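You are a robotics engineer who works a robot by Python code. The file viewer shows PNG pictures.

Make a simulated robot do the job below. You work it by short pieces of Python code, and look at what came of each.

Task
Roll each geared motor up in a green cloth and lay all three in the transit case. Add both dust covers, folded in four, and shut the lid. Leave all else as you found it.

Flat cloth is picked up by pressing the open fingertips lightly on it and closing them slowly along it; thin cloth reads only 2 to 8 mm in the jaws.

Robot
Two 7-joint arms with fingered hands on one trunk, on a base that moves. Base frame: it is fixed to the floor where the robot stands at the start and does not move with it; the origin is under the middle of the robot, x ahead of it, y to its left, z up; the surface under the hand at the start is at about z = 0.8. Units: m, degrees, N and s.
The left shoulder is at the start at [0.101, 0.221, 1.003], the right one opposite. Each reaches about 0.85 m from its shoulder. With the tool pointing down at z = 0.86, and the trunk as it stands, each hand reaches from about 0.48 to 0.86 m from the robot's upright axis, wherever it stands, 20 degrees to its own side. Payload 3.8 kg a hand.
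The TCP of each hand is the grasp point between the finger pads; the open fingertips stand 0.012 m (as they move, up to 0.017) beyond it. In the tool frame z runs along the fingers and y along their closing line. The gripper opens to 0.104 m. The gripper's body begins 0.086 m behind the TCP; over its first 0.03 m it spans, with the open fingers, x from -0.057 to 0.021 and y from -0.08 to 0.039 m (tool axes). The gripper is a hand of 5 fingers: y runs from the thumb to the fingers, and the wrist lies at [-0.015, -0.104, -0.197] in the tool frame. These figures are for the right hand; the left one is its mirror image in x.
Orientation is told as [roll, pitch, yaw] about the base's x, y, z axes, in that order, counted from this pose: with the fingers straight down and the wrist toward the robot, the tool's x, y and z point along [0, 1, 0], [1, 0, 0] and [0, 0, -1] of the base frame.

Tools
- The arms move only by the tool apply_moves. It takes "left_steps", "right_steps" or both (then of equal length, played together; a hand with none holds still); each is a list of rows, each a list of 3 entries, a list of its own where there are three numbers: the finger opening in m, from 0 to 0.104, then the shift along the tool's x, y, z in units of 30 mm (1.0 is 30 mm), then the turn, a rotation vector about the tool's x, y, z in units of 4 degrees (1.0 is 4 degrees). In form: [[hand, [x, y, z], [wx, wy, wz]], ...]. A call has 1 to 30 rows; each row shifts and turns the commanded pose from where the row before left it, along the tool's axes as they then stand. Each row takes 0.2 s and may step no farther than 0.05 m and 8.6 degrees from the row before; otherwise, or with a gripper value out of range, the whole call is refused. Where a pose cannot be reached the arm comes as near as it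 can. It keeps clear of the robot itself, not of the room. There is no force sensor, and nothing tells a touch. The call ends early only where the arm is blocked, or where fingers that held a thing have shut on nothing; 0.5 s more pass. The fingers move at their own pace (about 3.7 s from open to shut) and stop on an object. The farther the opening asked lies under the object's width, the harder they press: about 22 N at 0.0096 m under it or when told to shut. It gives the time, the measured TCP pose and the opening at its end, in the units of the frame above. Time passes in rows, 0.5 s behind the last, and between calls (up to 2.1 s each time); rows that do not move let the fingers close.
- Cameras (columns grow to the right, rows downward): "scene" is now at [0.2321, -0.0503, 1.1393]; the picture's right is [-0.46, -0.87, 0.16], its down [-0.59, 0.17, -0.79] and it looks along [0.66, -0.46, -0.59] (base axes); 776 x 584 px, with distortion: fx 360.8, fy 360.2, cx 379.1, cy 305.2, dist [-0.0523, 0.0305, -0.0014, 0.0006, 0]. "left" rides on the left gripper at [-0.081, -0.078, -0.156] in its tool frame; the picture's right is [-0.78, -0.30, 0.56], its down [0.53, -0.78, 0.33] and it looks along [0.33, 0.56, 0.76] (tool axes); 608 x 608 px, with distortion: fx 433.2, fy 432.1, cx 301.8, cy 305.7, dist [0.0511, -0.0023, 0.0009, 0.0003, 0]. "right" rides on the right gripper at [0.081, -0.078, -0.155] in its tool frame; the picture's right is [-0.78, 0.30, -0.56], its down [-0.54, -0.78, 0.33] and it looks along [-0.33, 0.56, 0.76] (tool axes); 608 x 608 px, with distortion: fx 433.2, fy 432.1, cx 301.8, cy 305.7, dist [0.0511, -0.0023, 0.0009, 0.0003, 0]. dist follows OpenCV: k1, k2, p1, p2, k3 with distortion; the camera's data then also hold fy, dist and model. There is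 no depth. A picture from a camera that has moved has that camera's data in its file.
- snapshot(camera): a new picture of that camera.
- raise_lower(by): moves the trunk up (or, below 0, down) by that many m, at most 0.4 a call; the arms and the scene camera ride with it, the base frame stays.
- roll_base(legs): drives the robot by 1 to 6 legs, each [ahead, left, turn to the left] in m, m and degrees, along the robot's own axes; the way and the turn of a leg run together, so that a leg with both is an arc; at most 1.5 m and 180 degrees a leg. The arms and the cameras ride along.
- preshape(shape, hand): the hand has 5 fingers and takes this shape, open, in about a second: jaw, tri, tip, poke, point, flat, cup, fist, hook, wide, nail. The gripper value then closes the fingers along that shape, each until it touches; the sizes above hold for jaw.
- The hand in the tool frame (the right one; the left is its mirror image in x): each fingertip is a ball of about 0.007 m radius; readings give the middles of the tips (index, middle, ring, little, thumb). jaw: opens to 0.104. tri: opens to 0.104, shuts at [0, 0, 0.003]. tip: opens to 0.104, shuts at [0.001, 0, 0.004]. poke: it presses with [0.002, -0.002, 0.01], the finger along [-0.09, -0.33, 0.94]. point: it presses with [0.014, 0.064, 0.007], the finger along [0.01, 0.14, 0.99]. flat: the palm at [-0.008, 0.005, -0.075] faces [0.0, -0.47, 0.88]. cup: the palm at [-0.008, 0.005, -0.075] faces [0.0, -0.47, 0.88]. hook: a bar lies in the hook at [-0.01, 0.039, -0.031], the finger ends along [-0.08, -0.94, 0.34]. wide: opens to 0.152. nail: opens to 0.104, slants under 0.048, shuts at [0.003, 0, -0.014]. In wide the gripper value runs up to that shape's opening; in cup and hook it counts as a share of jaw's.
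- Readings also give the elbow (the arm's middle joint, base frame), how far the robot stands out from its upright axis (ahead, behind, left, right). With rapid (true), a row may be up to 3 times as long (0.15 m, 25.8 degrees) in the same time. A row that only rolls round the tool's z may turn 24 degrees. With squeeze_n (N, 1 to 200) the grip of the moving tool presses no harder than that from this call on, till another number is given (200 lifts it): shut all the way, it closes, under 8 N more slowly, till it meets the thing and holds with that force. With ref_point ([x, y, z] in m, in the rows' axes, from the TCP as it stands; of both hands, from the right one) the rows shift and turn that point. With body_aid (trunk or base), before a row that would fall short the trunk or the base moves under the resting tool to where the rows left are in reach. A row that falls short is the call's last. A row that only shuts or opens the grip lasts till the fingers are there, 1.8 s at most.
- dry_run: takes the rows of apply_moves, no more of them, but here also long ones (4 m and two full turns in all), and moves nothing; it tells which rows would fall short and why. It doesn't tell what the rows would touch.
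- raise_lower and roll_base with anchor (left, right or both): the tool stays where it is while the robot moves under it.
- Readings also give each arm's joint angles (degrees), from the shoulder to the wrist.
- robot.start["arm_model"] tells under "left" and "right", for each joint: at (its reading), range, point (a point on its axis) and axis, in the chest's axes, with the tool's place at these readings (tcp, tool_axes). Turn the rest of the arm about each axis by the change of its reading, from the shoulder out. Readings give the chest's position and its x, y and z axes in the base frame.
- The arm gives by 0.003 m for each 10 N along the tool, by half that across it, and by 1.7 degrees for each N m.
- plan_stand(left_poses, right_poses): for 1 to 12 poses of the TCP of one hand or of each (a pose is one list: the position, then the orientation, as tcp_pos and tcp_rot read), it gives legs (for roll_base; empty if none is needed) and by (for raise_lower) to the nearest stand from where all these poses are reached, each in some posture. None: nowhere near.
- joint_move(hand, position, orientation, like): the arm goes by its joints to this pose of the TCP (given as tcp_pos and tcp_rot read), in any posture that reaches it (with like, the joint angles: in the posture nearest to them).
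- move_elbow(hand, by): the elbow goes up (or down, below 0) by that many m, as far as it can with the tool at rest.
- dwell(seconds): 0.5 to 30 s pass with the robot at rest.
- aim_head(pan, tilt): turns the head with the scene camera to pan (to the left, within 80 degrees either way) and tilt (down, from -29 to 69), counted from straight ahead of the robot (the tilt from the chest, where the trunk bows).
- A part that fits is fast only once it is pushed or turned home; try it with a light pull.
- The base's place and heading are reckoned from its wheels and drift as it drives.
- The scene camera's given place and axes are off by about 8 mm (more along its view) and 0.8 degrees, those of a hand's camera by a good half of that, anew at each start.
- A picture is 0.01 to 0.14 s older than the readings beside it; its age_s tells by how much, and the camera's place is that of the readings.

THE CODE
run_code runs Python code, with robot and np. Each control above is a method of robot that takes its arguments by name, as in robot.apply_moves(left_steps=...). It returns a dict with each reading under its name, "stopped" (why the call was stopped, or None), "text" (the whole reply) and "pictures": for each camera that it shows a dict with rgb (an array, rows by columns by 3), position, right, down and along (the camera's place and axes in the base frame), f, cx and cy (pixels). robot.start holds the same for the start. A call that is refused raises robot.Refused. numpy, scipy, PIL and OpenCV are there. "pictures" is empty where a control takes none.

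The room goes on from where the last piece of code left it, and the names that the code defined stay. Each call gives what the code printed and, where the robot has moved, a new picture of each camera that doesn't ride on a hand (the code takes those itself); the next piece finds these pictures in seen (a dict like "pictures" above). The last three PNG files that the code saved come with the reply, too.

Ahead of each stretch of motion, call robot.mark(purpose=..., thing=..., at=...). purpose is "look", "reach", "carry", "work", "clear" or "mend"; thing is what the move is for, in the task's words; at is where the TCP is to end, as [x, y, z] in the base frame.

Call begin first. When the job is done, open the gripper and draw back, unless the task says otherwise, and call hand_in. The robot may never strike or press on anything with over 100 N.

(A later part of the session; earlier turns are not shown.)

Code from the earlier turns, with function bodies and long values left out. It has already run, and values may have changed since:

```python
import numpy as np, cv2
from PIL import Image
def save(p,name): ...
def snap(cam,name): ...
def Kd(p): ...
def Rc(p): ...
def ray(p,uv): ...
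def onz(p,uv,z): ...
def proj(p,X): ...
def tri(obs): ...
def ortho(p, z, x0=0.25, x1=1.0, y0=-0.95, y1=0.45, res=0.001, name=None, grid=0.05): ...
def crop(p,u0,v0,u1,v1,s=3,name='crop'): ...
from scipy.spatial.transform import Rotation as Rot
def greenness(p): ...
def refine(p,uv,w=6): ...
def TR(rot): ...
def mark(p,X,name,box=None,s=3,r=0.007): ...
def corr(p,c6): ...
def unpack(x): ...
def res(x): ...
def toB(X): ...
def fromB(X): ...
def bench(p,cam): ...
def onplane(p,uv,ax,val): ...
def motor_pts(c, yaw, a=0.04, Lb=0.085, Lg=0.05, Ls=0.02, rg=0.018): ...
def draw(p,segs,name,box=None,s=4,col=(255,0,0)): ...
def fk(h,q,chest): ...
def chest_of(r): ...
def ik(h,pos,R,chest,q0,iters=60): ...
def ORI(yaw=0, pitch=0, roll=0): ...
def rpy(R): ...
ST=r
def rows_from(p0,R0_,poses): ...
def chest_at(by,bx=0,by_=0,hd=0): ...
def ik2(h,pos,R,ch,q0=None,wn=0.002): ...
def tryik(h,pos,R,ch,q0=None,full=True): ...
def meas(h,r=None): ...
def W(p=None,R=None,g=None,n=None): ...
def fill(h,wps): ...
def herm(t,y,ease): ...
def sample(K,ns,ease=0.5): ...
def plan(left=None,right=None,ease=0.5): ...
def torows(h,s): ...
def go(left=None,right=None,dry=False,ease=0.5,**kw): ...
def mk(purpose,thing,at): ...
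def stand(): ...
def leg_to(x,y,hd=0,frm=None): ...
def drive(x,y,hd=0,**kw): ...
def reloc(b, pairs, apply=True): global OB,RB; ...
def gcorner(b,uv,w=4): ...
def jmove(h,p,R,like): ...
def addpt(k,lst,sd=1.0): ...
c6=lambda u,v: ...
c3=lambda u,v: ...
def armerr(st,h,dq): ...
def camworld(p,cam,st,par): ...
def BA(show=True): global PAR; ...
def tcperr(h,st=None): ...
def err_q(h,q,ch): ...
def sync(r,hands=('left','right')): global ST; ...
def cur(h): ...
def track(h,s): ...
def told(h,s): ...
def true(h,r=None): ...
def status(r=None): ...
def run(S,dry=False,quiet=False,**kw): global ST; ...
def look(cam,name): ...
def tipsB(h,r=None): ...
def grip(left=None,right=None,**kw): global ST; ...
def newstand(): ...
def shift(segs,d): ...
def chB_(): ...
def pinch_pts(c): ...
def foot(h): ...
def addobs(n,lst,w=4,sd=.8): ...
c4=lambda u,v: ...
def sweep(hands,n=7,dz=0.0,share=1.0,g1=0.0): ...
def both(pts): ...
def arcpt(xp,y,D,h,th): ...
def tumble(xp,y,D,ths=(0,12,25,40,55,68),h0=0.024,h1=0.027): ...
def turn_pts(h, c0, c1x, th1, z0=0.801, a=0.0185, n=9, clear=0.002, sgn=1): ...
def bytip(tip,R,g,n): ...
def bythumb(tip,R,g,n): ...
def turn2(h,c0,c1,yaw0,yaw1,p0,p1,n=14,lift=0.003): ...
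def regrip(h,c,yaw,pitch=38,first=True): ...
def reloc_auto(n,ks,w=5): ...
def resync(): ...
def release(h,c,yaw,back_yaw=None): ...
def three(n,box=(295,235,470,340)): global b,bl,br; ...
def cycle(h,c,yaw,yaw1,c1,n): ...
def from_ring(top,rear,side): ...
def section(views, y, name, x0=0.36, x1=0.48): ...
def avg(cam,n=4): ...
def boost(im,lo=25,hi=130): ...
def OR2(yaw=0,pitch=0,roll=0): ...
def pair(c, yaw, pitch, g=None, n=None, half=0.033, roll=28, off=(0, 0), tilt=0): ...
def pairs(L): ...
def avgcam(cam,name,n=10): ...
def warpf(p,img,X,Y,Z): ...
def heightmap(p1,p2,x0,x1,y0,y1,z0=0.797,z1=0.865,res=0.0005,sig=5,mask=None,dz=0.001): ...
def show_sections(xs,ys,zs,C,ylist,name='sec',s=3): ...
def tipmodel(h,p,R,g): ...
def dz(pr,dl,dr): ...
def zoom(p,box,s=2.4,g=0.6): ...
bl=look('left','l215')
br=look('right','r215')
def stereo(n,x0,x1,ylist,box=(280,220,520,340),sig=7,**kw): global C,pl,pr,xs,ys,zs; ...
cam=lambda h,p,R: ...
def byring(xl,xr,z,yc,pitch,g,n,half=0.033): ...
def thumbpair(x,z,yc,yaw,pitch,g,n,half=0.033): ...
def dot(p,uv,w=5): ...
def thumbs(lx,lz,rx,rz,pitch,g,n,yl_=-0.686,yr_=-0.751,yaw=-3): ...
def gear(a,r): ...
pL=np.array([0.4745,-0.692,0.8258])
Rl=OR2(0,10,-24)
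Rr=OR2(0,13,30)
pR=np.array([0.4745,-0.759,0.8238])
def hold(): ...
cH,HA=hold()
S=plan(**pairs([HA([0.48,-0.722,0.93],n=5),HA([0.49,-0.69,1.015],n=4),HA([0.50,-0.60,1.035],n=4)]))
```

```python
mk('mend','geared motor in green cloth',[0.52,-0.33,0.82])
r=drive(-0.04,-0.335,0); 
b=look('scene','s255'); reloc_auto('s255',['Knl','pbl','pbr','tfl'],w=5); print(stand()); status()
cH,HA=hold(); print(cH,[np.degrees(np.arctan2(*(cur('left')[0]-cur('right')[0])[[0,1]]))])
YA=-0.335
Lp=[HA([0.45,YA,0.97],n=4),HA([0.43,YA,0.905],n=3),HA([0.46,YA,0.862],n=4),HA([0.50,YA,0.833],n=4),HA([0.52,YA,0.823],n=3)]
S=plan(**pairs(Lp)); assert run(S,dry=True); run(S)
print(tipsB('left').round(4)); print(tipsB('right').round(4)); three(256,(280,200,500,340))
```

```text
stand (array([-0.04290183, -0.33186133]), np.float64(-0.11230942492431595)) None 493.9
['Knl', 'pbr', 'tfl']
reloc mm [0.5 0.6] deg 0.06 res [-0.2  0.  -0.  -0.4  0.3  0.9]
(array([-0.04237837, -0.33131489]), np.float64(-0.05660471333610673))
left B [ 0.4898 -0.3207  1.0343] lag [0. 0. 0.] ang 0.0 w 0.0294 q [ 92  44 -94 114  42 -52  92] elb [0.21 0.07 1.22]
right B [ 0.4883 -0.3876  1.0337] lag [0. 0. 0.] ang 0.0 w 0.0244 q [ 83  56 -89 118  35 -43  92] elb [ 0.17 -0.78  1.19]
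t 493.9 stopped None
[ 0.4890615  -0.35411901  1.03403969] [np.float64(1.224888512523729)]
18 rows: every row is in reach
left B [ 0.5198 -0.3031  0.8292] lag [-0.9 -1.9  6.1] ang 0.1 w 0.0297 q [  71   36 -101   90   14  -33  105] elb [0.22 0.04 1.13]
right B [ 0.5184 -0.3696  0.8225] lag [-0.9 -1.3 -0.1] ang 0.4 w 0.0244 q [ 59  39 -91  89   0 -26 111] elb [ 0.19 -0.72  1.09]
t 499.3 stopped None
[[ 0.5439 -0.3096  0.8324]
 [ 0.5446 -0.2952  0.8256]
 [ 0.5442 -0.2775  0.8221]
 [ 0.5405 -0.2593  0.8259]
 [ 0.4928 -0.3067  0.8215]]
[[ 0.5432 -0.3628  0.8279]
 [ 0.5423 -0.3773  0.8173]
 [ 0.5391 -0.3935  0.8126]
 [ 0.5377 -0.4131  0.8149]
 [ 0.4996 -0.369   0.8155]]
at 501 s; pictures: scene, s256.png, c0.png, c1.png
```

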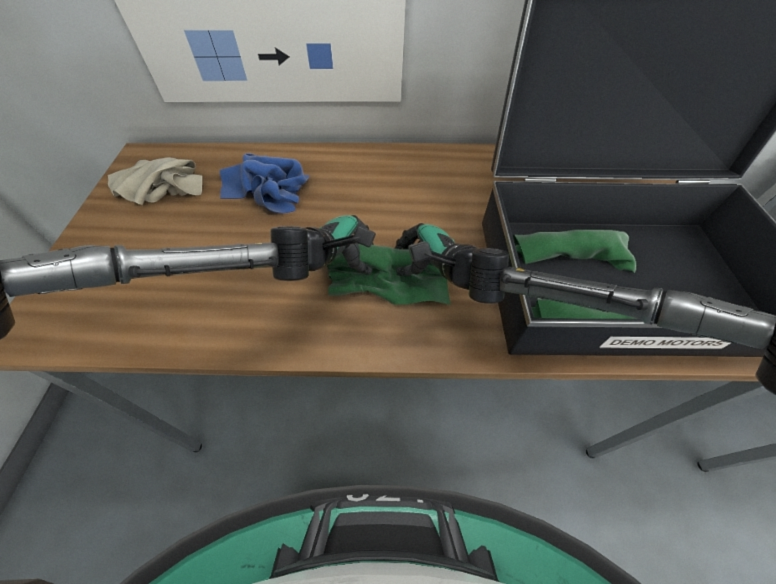

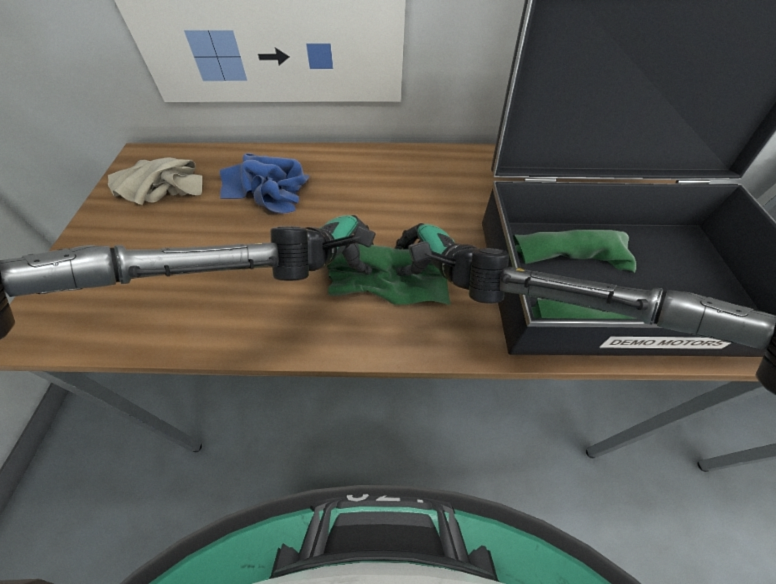

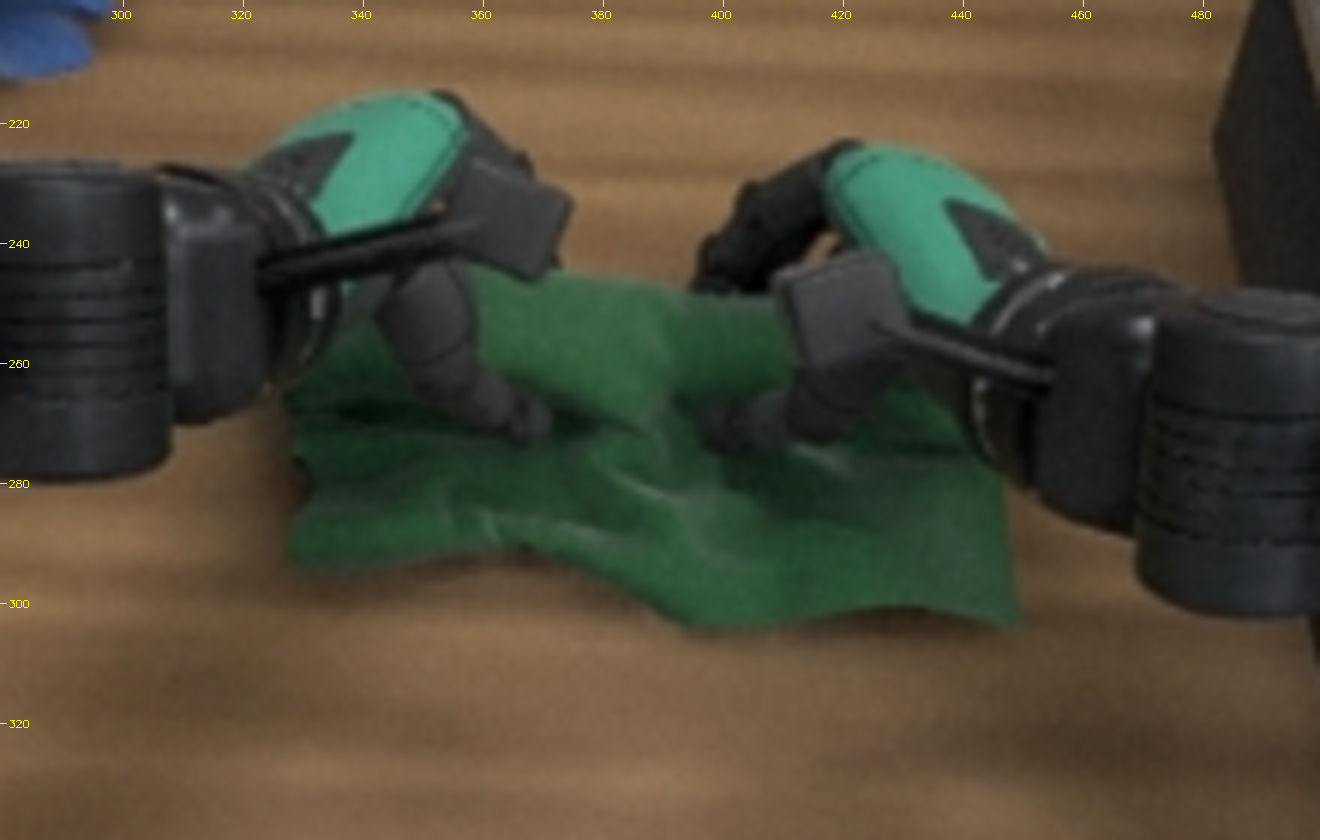

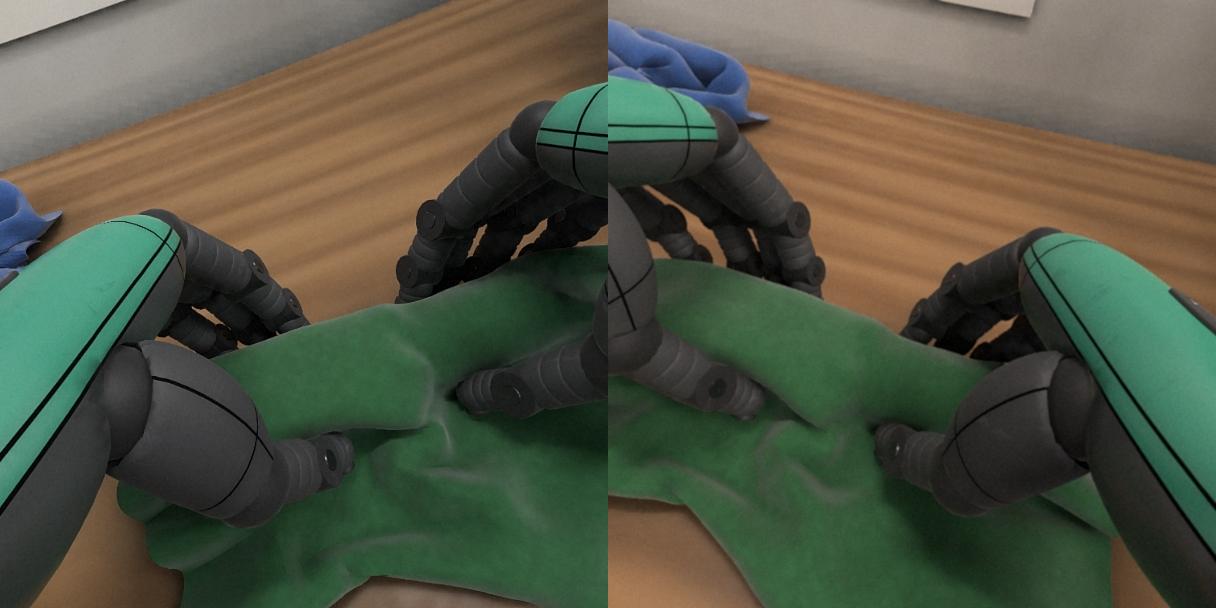

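```python
resync(); pl_,Rl=cur('left'); pr_,Rr=cur('right')
mk('mend','green cloth',[0.45,-0.25,0.90])
S=plan(left=[W(pl_,Rl,0.04,2),W(pl_+[0,0,0.002],Rl,0.058,3),W(pl_+[-0.002,0.004,0.045],Rl,0.058,4),W([0.48,-0.255,0.915],ORI(-25,0,-16),0.045,5)],
       right=[W(pr_+[0,0,-0.002],Rr,0.036,2),W(pr_,Rr,0.058,3),W(pr_+[-0.002,-0.004,0.05],Rr,0.058,4),W([0.48,-0.415,0.915],ORI(25,0,16),0.045,5)])
assert run(S,dry=True); run(S); three(257,(280,200,500,340))
pl=avgcam('left','l258',6); pr=avgcam('right','r258',6)
a=ortho(pl,0.808,0.38,0.58,-0.49,-0.19,0.0004,grid=0.02); c_=ortho(pr,0.808,0.38,0.58,-0.49,-0.19,0.0004,grid=0.02); Image.fromarray(np.clip(np.hstack([a,c_])*1.4,0,255).astype(np.uint8)).save('o1.png')
crop(b,280,200,500,340,6,'c0'); Image.fromarray(np.hstack([pl['rgb'],pr['rgb']])).save('c1.png')
```

```text
14 rows: every row is in reach
left B [ 0.4814 -0.2544  0.91  ] lag [ 1.3  0.3 -5. ] ang 0.2 w 0.0455 q [ 101   43 -121   98   80  -25   42] elb [0.22 0.07 1.24]
right B [ 0.4805 -0.4152  0.9157] lag [ 0.7 -0.2  1.1] ang 0.5 w 0.0455 q [ 107   42 -129   99   82  -20   44] elb [ 0.22 -0.73  1.26]
t 506.2 stopped None
at 506 s; pictures: scene, o1.png, c0.png, c1.png
```

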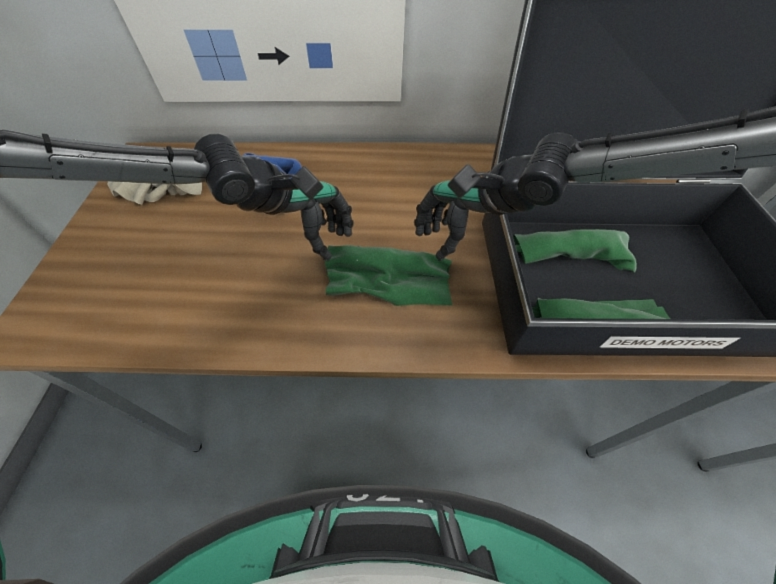

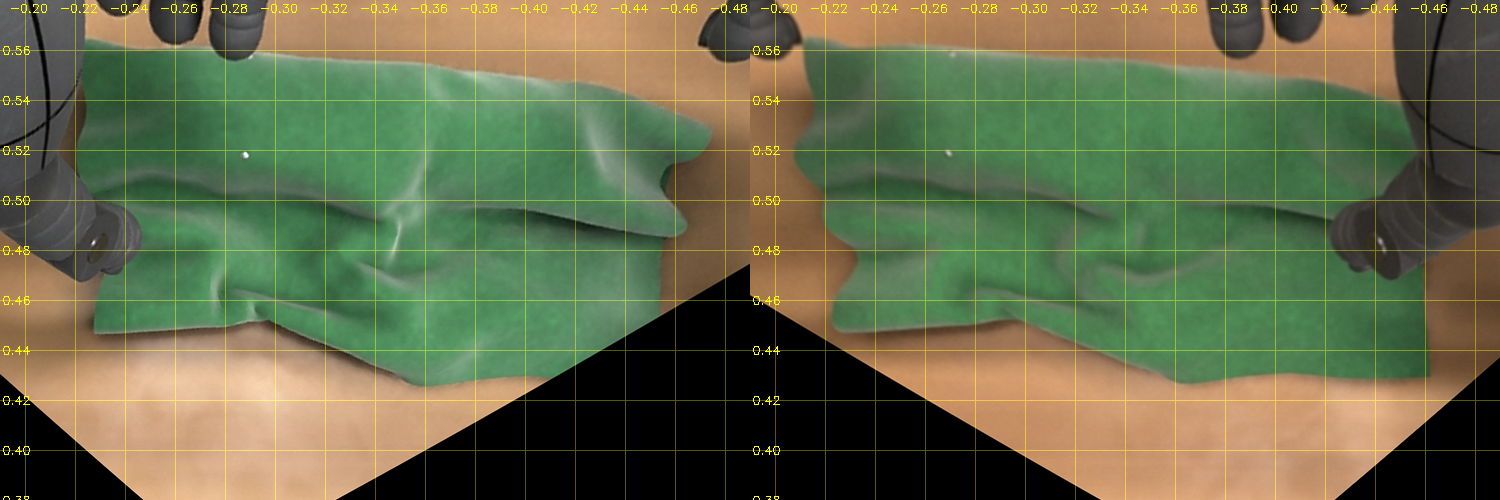

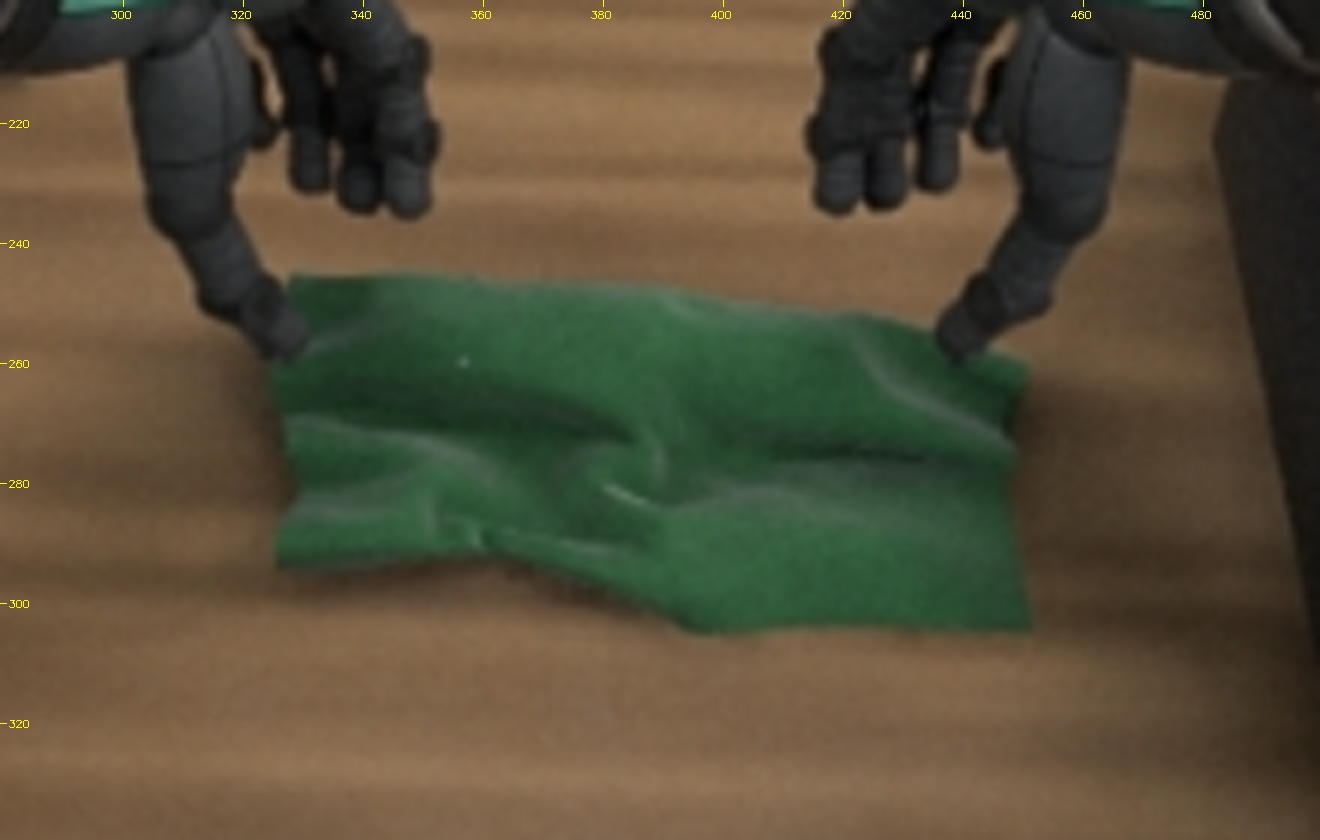

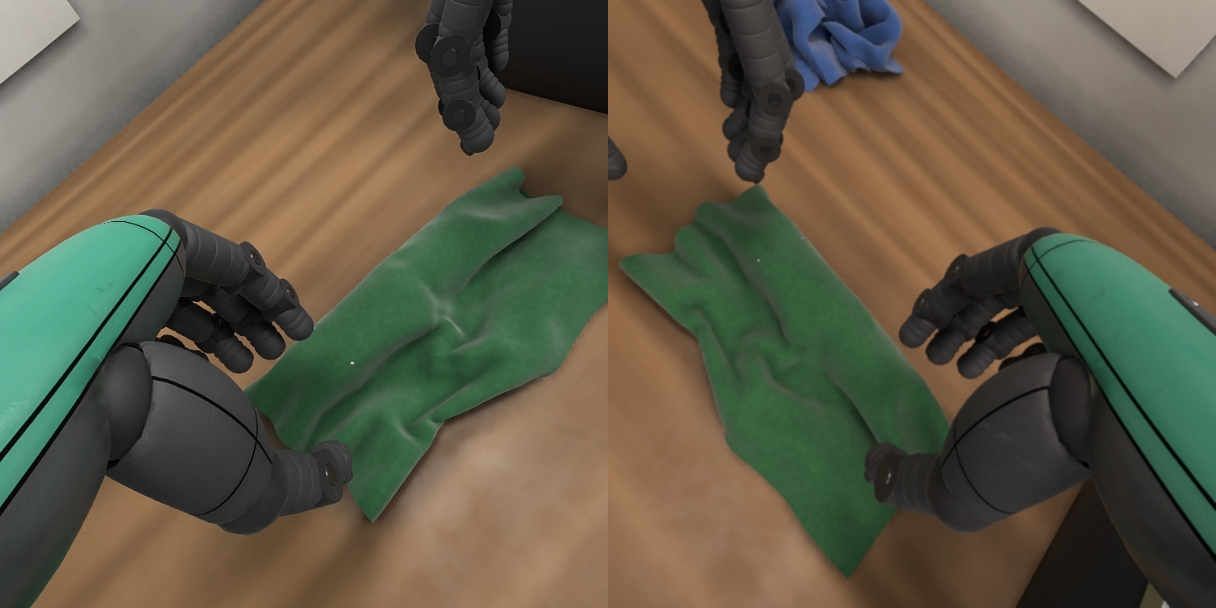

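```python
resync()
print(tri([(pl,np.array([373,521.])),(b,np.array([325.5,294]))]),tri([(pr,np.array([241,577.])),(b,np.array([451,304]))]))
OL=ORI(-87,1.2); OR_=ORI(85,1.0)
PL=np.array([0.4575,-0.263,0.8105]); PR=np.array([0.445,-0.4255,0.8103])
mk('mend','green cloth',PL)
S=plan(left=[W(PL+[0.005,0,0.06],ORI(-62,0,-6),0.042,5),W(PL+[0,0,0.024],OL,0.041,4)],right=[W(PR+[0.005,0,0.06],ORI(60,0,6),0.042,5),W(PR+[0,0,0.024],OR_,0.041,4)])
assert run(S,dry=True); run(S); three(259,(280,200,500,340))
def footprint(p,h,z=0.8075):
    im=p['rgb'].copy(); t=tipsB(h); t[:,2]=z
    for X in t:
        u=proj(p,X); cv2.circle(im,(int(u[0]),int(u[1])),5,(255,255,0),1)
    return im
Image.fromarray(np.hstack([footprint(bl,'left'),footprint(br,'right')])).save('c1.png')
```

```text
(array([ 0.4473, -0.2282,  0.8061]), [array([ 0.2, -0.3]), array([-0.1,  0. ])]) (array([ 0.4315, -0.462 ,  0.8012]), [array([-1.2, -1.8]), array([0.6, 0. ])])
9 rows: every row is in reach
left B [ 0.4564 -0.2626  0.8337] lag [-1.1  0.2 -0.7] ang 0.1 w 0.0413 q [ 78  37 -99  78 117 -45 -64] elb [0.23 0.04 1.15]
right B [ 0.4448 -0.4242  0.8342] lag [-0.2  1.2 -0. ] ang 0.3 w 0.0422 q [  80   41 -104   82  120  -41  -64] elb [ 0.22 -0.73  1.16]
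t 508.4 stopped None
at 508 s; pictures: scene, s259.png, c0.png, c1.png
```

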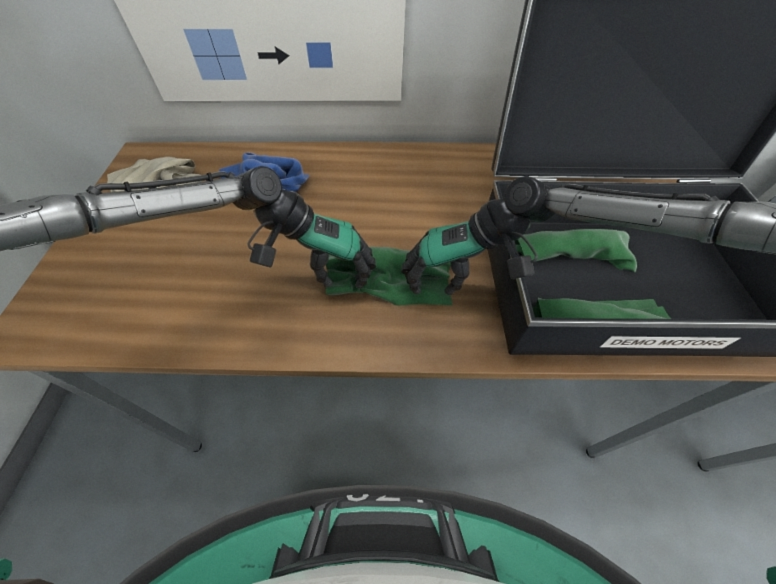

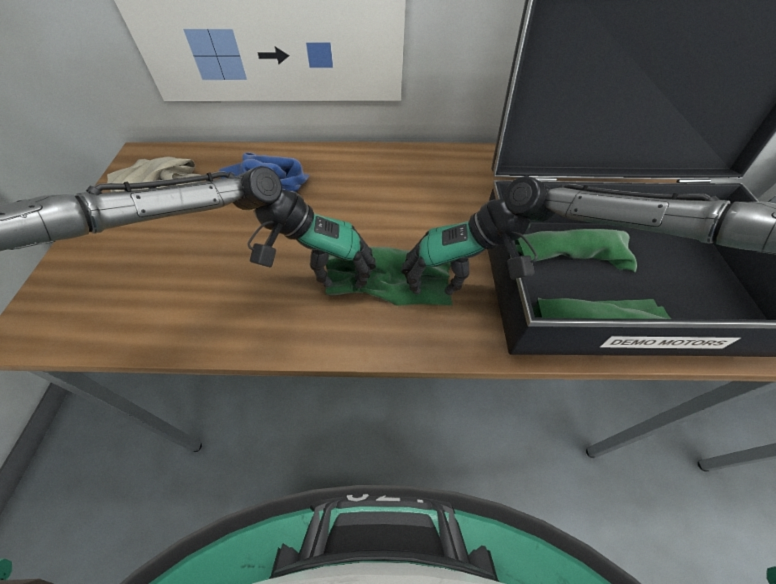

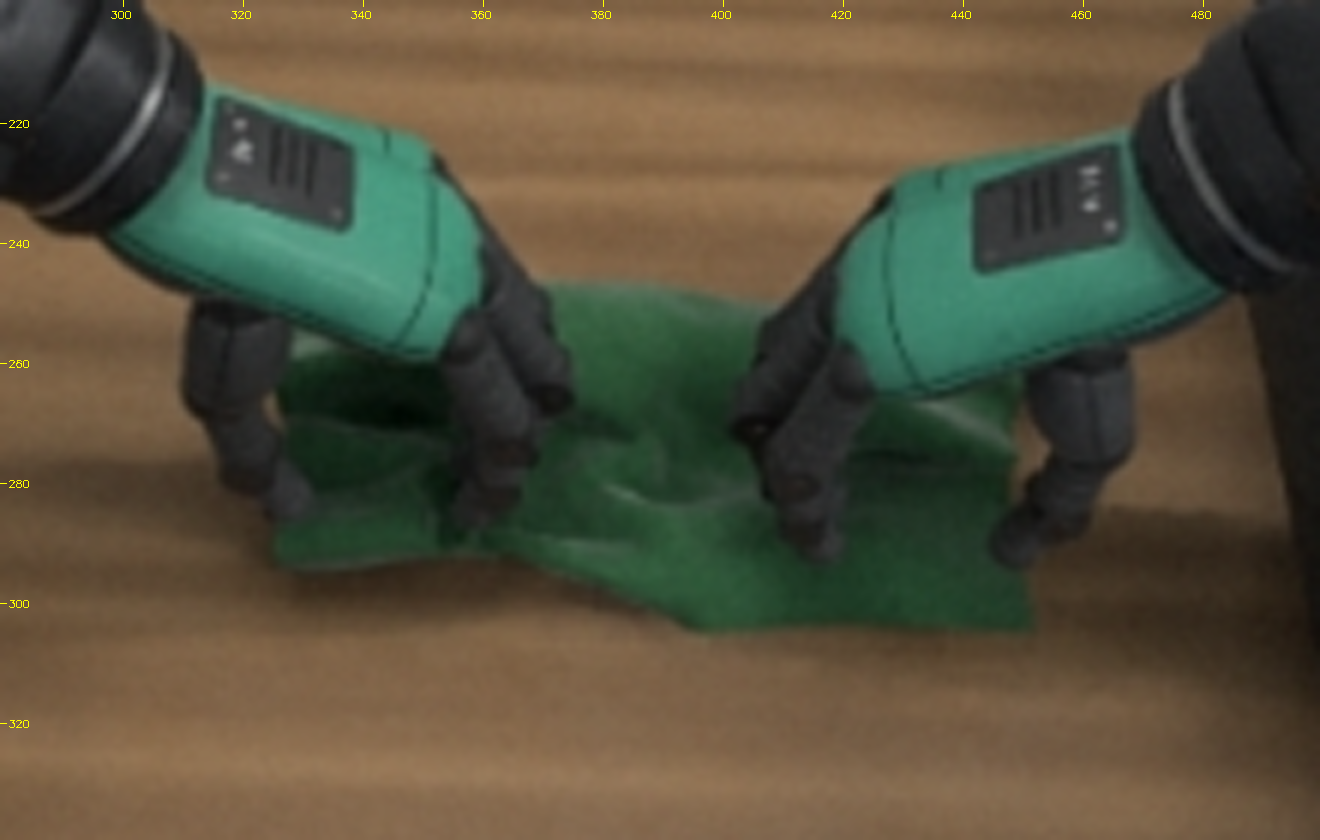

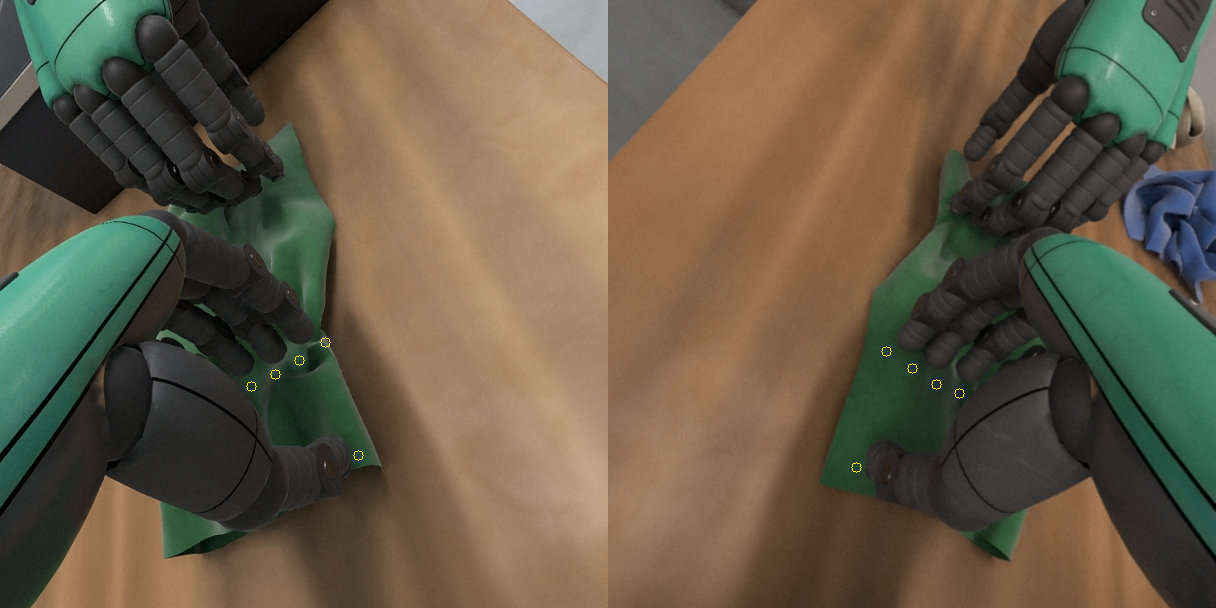

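```python
def close_on(hands,share=0.9,dz_=0.0003):
    SW=sweep(hands,n=10,dz=dz_,share=share); S={}
    for h in hands:
        s=SW[h]; p,R,_=s[5]; S[h]=s[:6]+[(p,R,0.008),(p,R,0.003),(p,R,0.0),(p,R,0.0)]
    run(S)
    for h in hands: print(h,np.array(ST[h+'_fingertips'])[[0,1,4]].round(4).tolist())
PL[0]+=0.003
go(left=[W(PL,OL,0.041,4)],right=[W(PR,OR_,0.041,4)])
close_on(['left','right']); three(260,(280,200,500,340))
Image.fromarray(np.hstack([zoom(bl,(220,280,440,540),2.6),zoom(br,(168,280,388,540),2.6)])).save('c1.png')
```

```text
left B [ 0.4593 -0.2634  0.8127] lag [-1.3 -0.7  2.3] ang 0.4 w 0.0413 q [  76   34 -100   74  119  -44  -67] elb [0.23 0.03 1.14]
right B [ 0.4439 -0.4235  0.8133] lag [-1.1  1.8  3.2] ang 0.4 w 0.0426 q [  77   40 -103   79  120  -40  -66] elb [ 0.22 -0.72  1.15]
t 509.7 stopped None
left B [ 0.4598 -0.2735  0.812 ] lag [-1.3 -0.9  1.5] ang 0.5 w 0.0046 q [  75   33 -100   73  118  -44  -66] elb [0.23 0.02 1.14]
right B [ 0.445  -0.4135  0.8126] lag [-0.7  1.6  2.4] ang 0.4 w 0.0069 q [  76   38 -103   79  119  -40  -66] elb [ 0.22 -0.71  1.15]
t 512.8 stopped None
left [[-0.0045, 0.0091, 0.0042], [0.012, 0.0058, 0.0014], [-0.0013, -0.0028, 0.0003]]
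right [[0.005, 0.0103, 0.0038], [-0.0098, 0.0074, 0.0023], [0.0004, -0.0023, 0.0004]]
at 514 s; pictures: scene, s260.png, c0.png, c1.png
```

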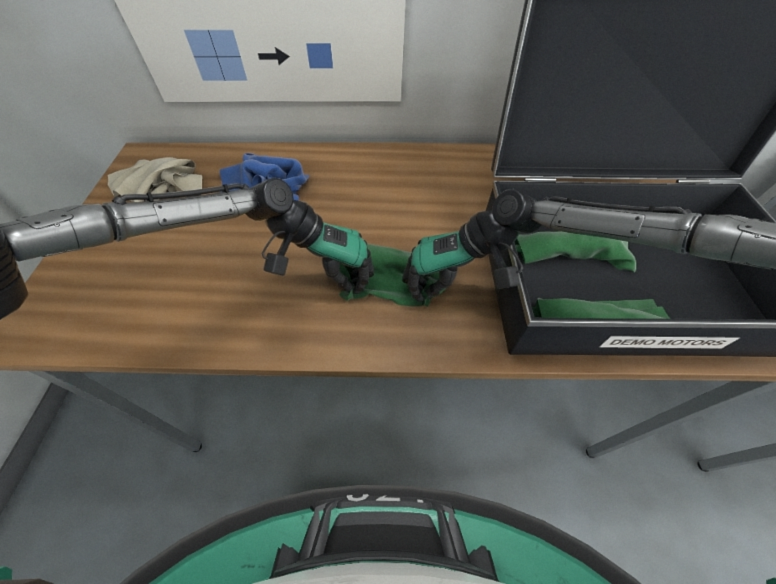

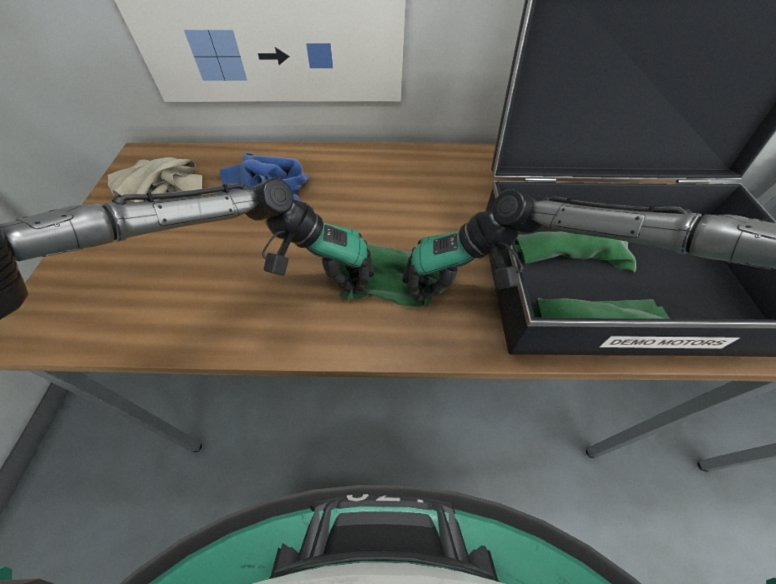

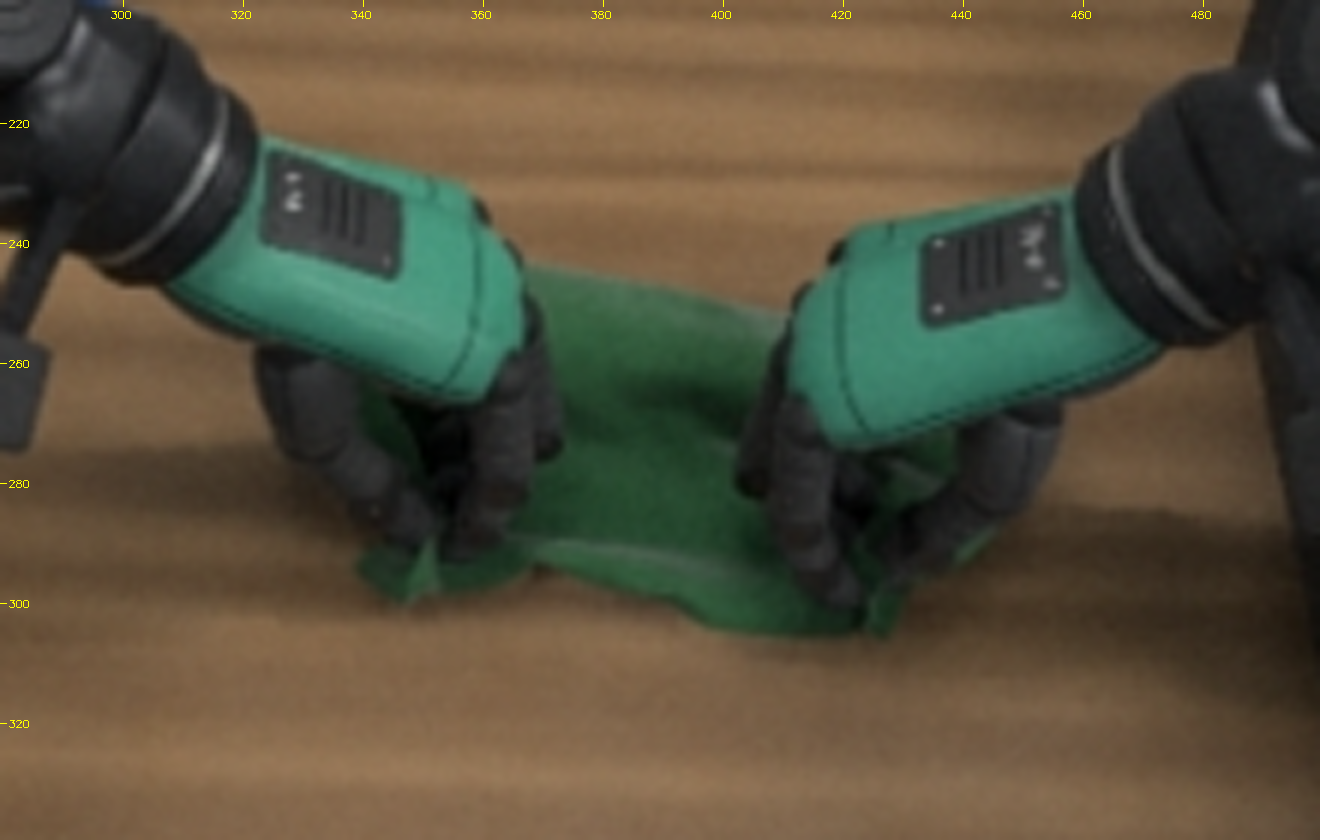

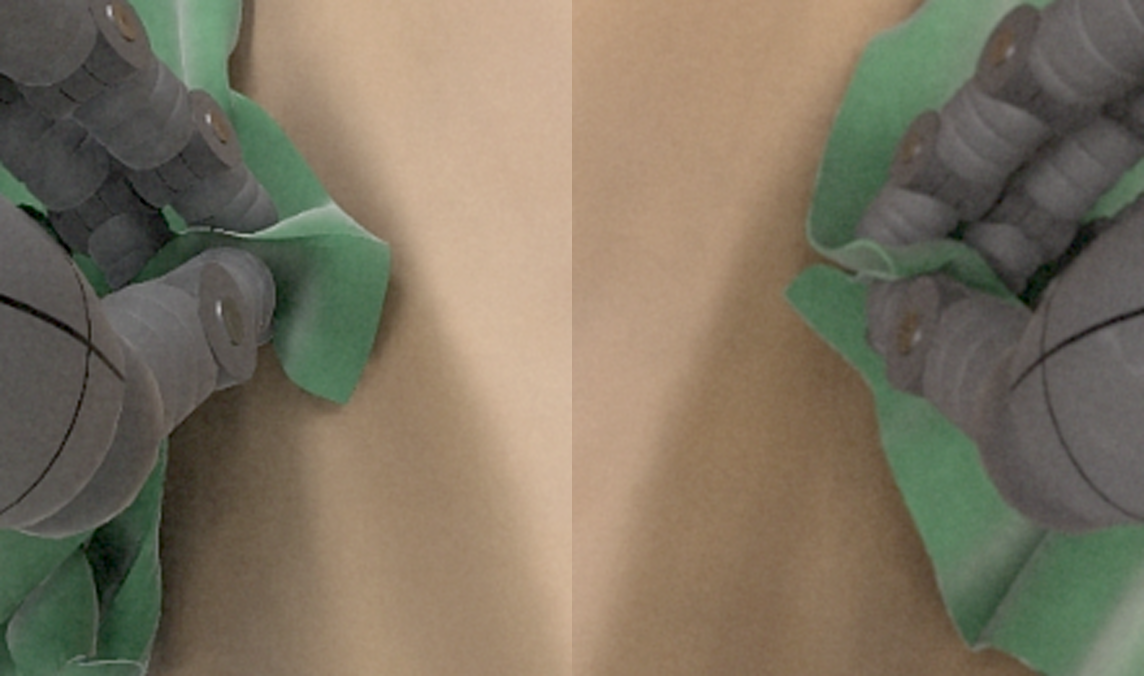

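```python
yl=cur('left')[0][1]; yr=cur('right')[0][1]
mk('mend','green cloth',[0.54,yl,0.975])
G=both([(0.457,0,0.85,85,0,3),(0.485,0.002,0.91,83,0,4),(0.535,0.003,0.975,78,0,5)])
G['right'][0]['p'][0]-=0.012; G['right'][1]['p'][0]-=0.008; G['right'][2]['p'][0]-=0.004
S=plan(**G); assert run(S,dry=True); run(S); three(261,(280,150,500,320))
```

```text
12 rows: every row is in reach
left B [ 0.5341 -0.2705  0.9748] lag [-1.  -0.6 -0.1] ang 0.1 w 0.0023 q [ 92  31 -97  69 120 -56 -50] elb [0.25 0.01 1.22]
right B [ 0.5303 -0.4168  0.9748] lag [-0.5  1.3  0.1] ang 0.4 w 0.0026 q [ 93  34 -99  70 123 -55 -54] elb [ 0.25 -0.69  1.22]
t 516.4 stopped None
at 518 s; pictures: scene, s261.png, c0.png, c1.png
```

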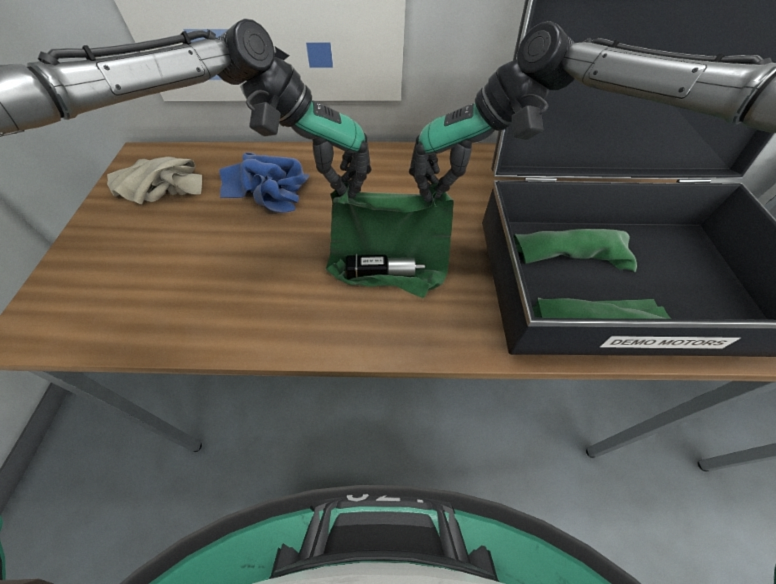

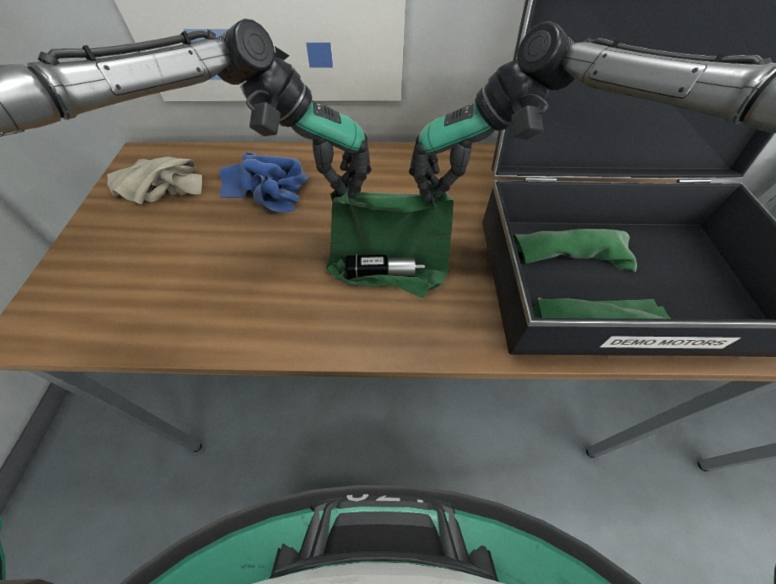

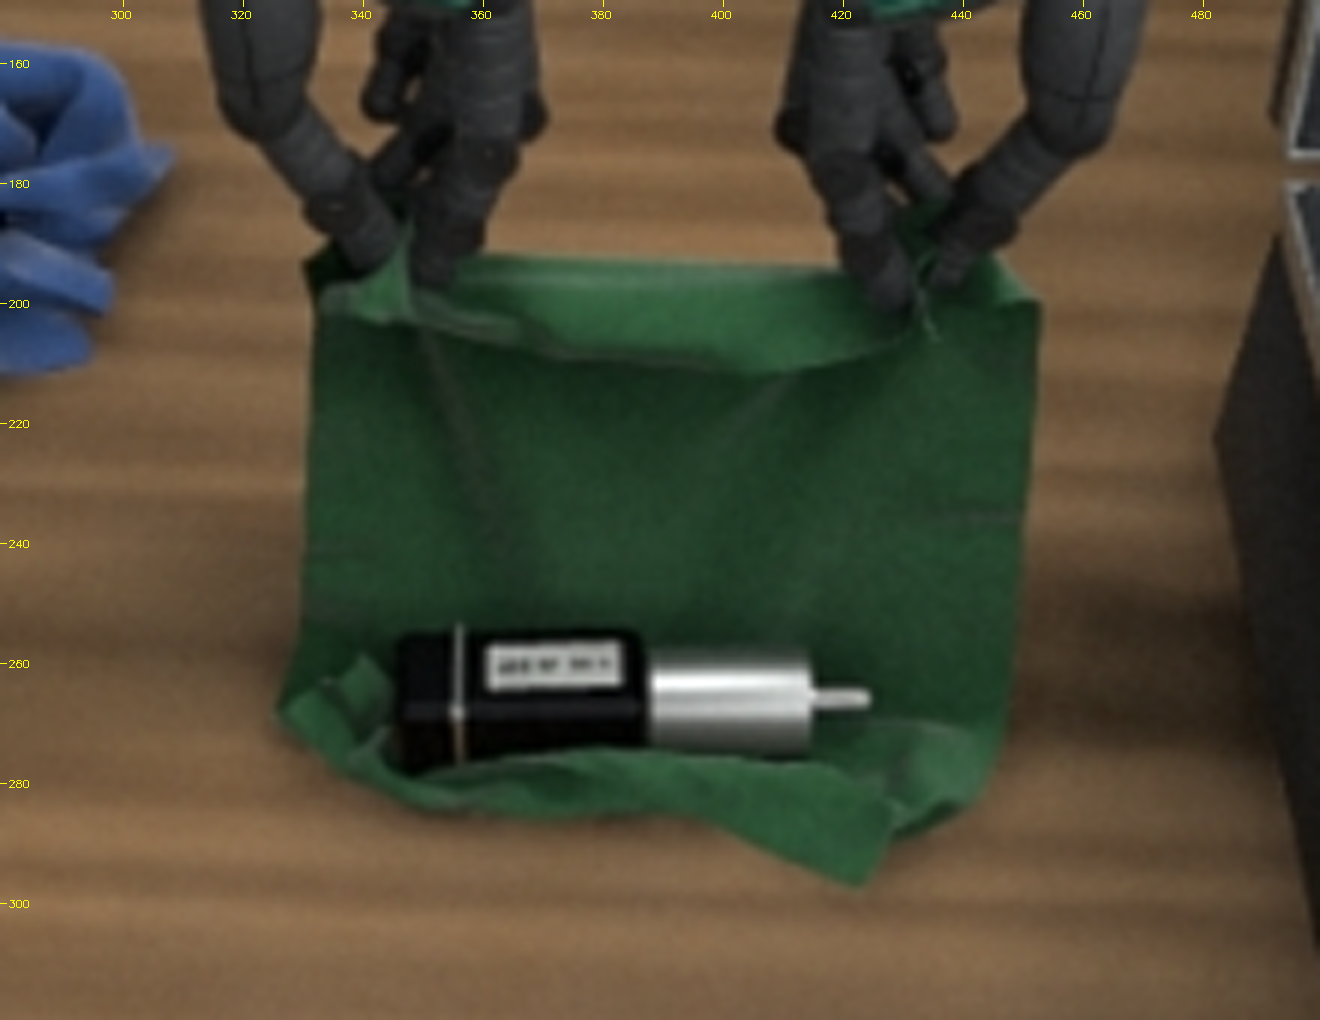

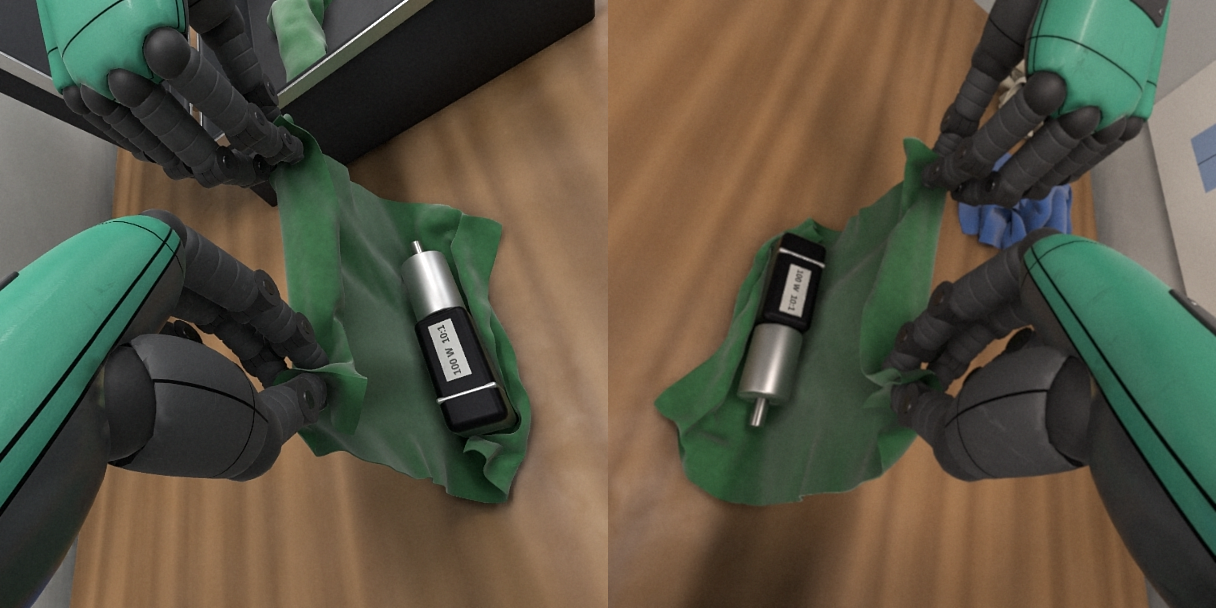

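```python
G=both([(0.525,0.003,1.03,77,0,6),(0.515,0.003,1.08,76,0,6),(0.505,0.003,1.125,75,0,4)])
for w in G['right']: w['p'][0]-=0.003
S=plan(**G); assert run(S,dry=True); run(S); three(262,(270,60,510,340))
```

```text
16 rows: every row is in reach
left B [ 0.5039 -0.2701  1.1248] lag [-1.3 -0.4 -0.1] ang 0.5 w 0.0023 q [108  36 -95  79 121 -65 -35] elb [0.23 0.04 1.29]
right B [ 0.5013 -0.4178  1.1246] lag [-0.5  0.3 -0.1] ang 0.3 w 0.0026 q [109  40 -97  80 123 -64 -39] elb [ 0.23 -0.72  1.29]
t 521.4 stopped None
at 522 s; pictures: scene, s262.png, c0.png, c1.png
```

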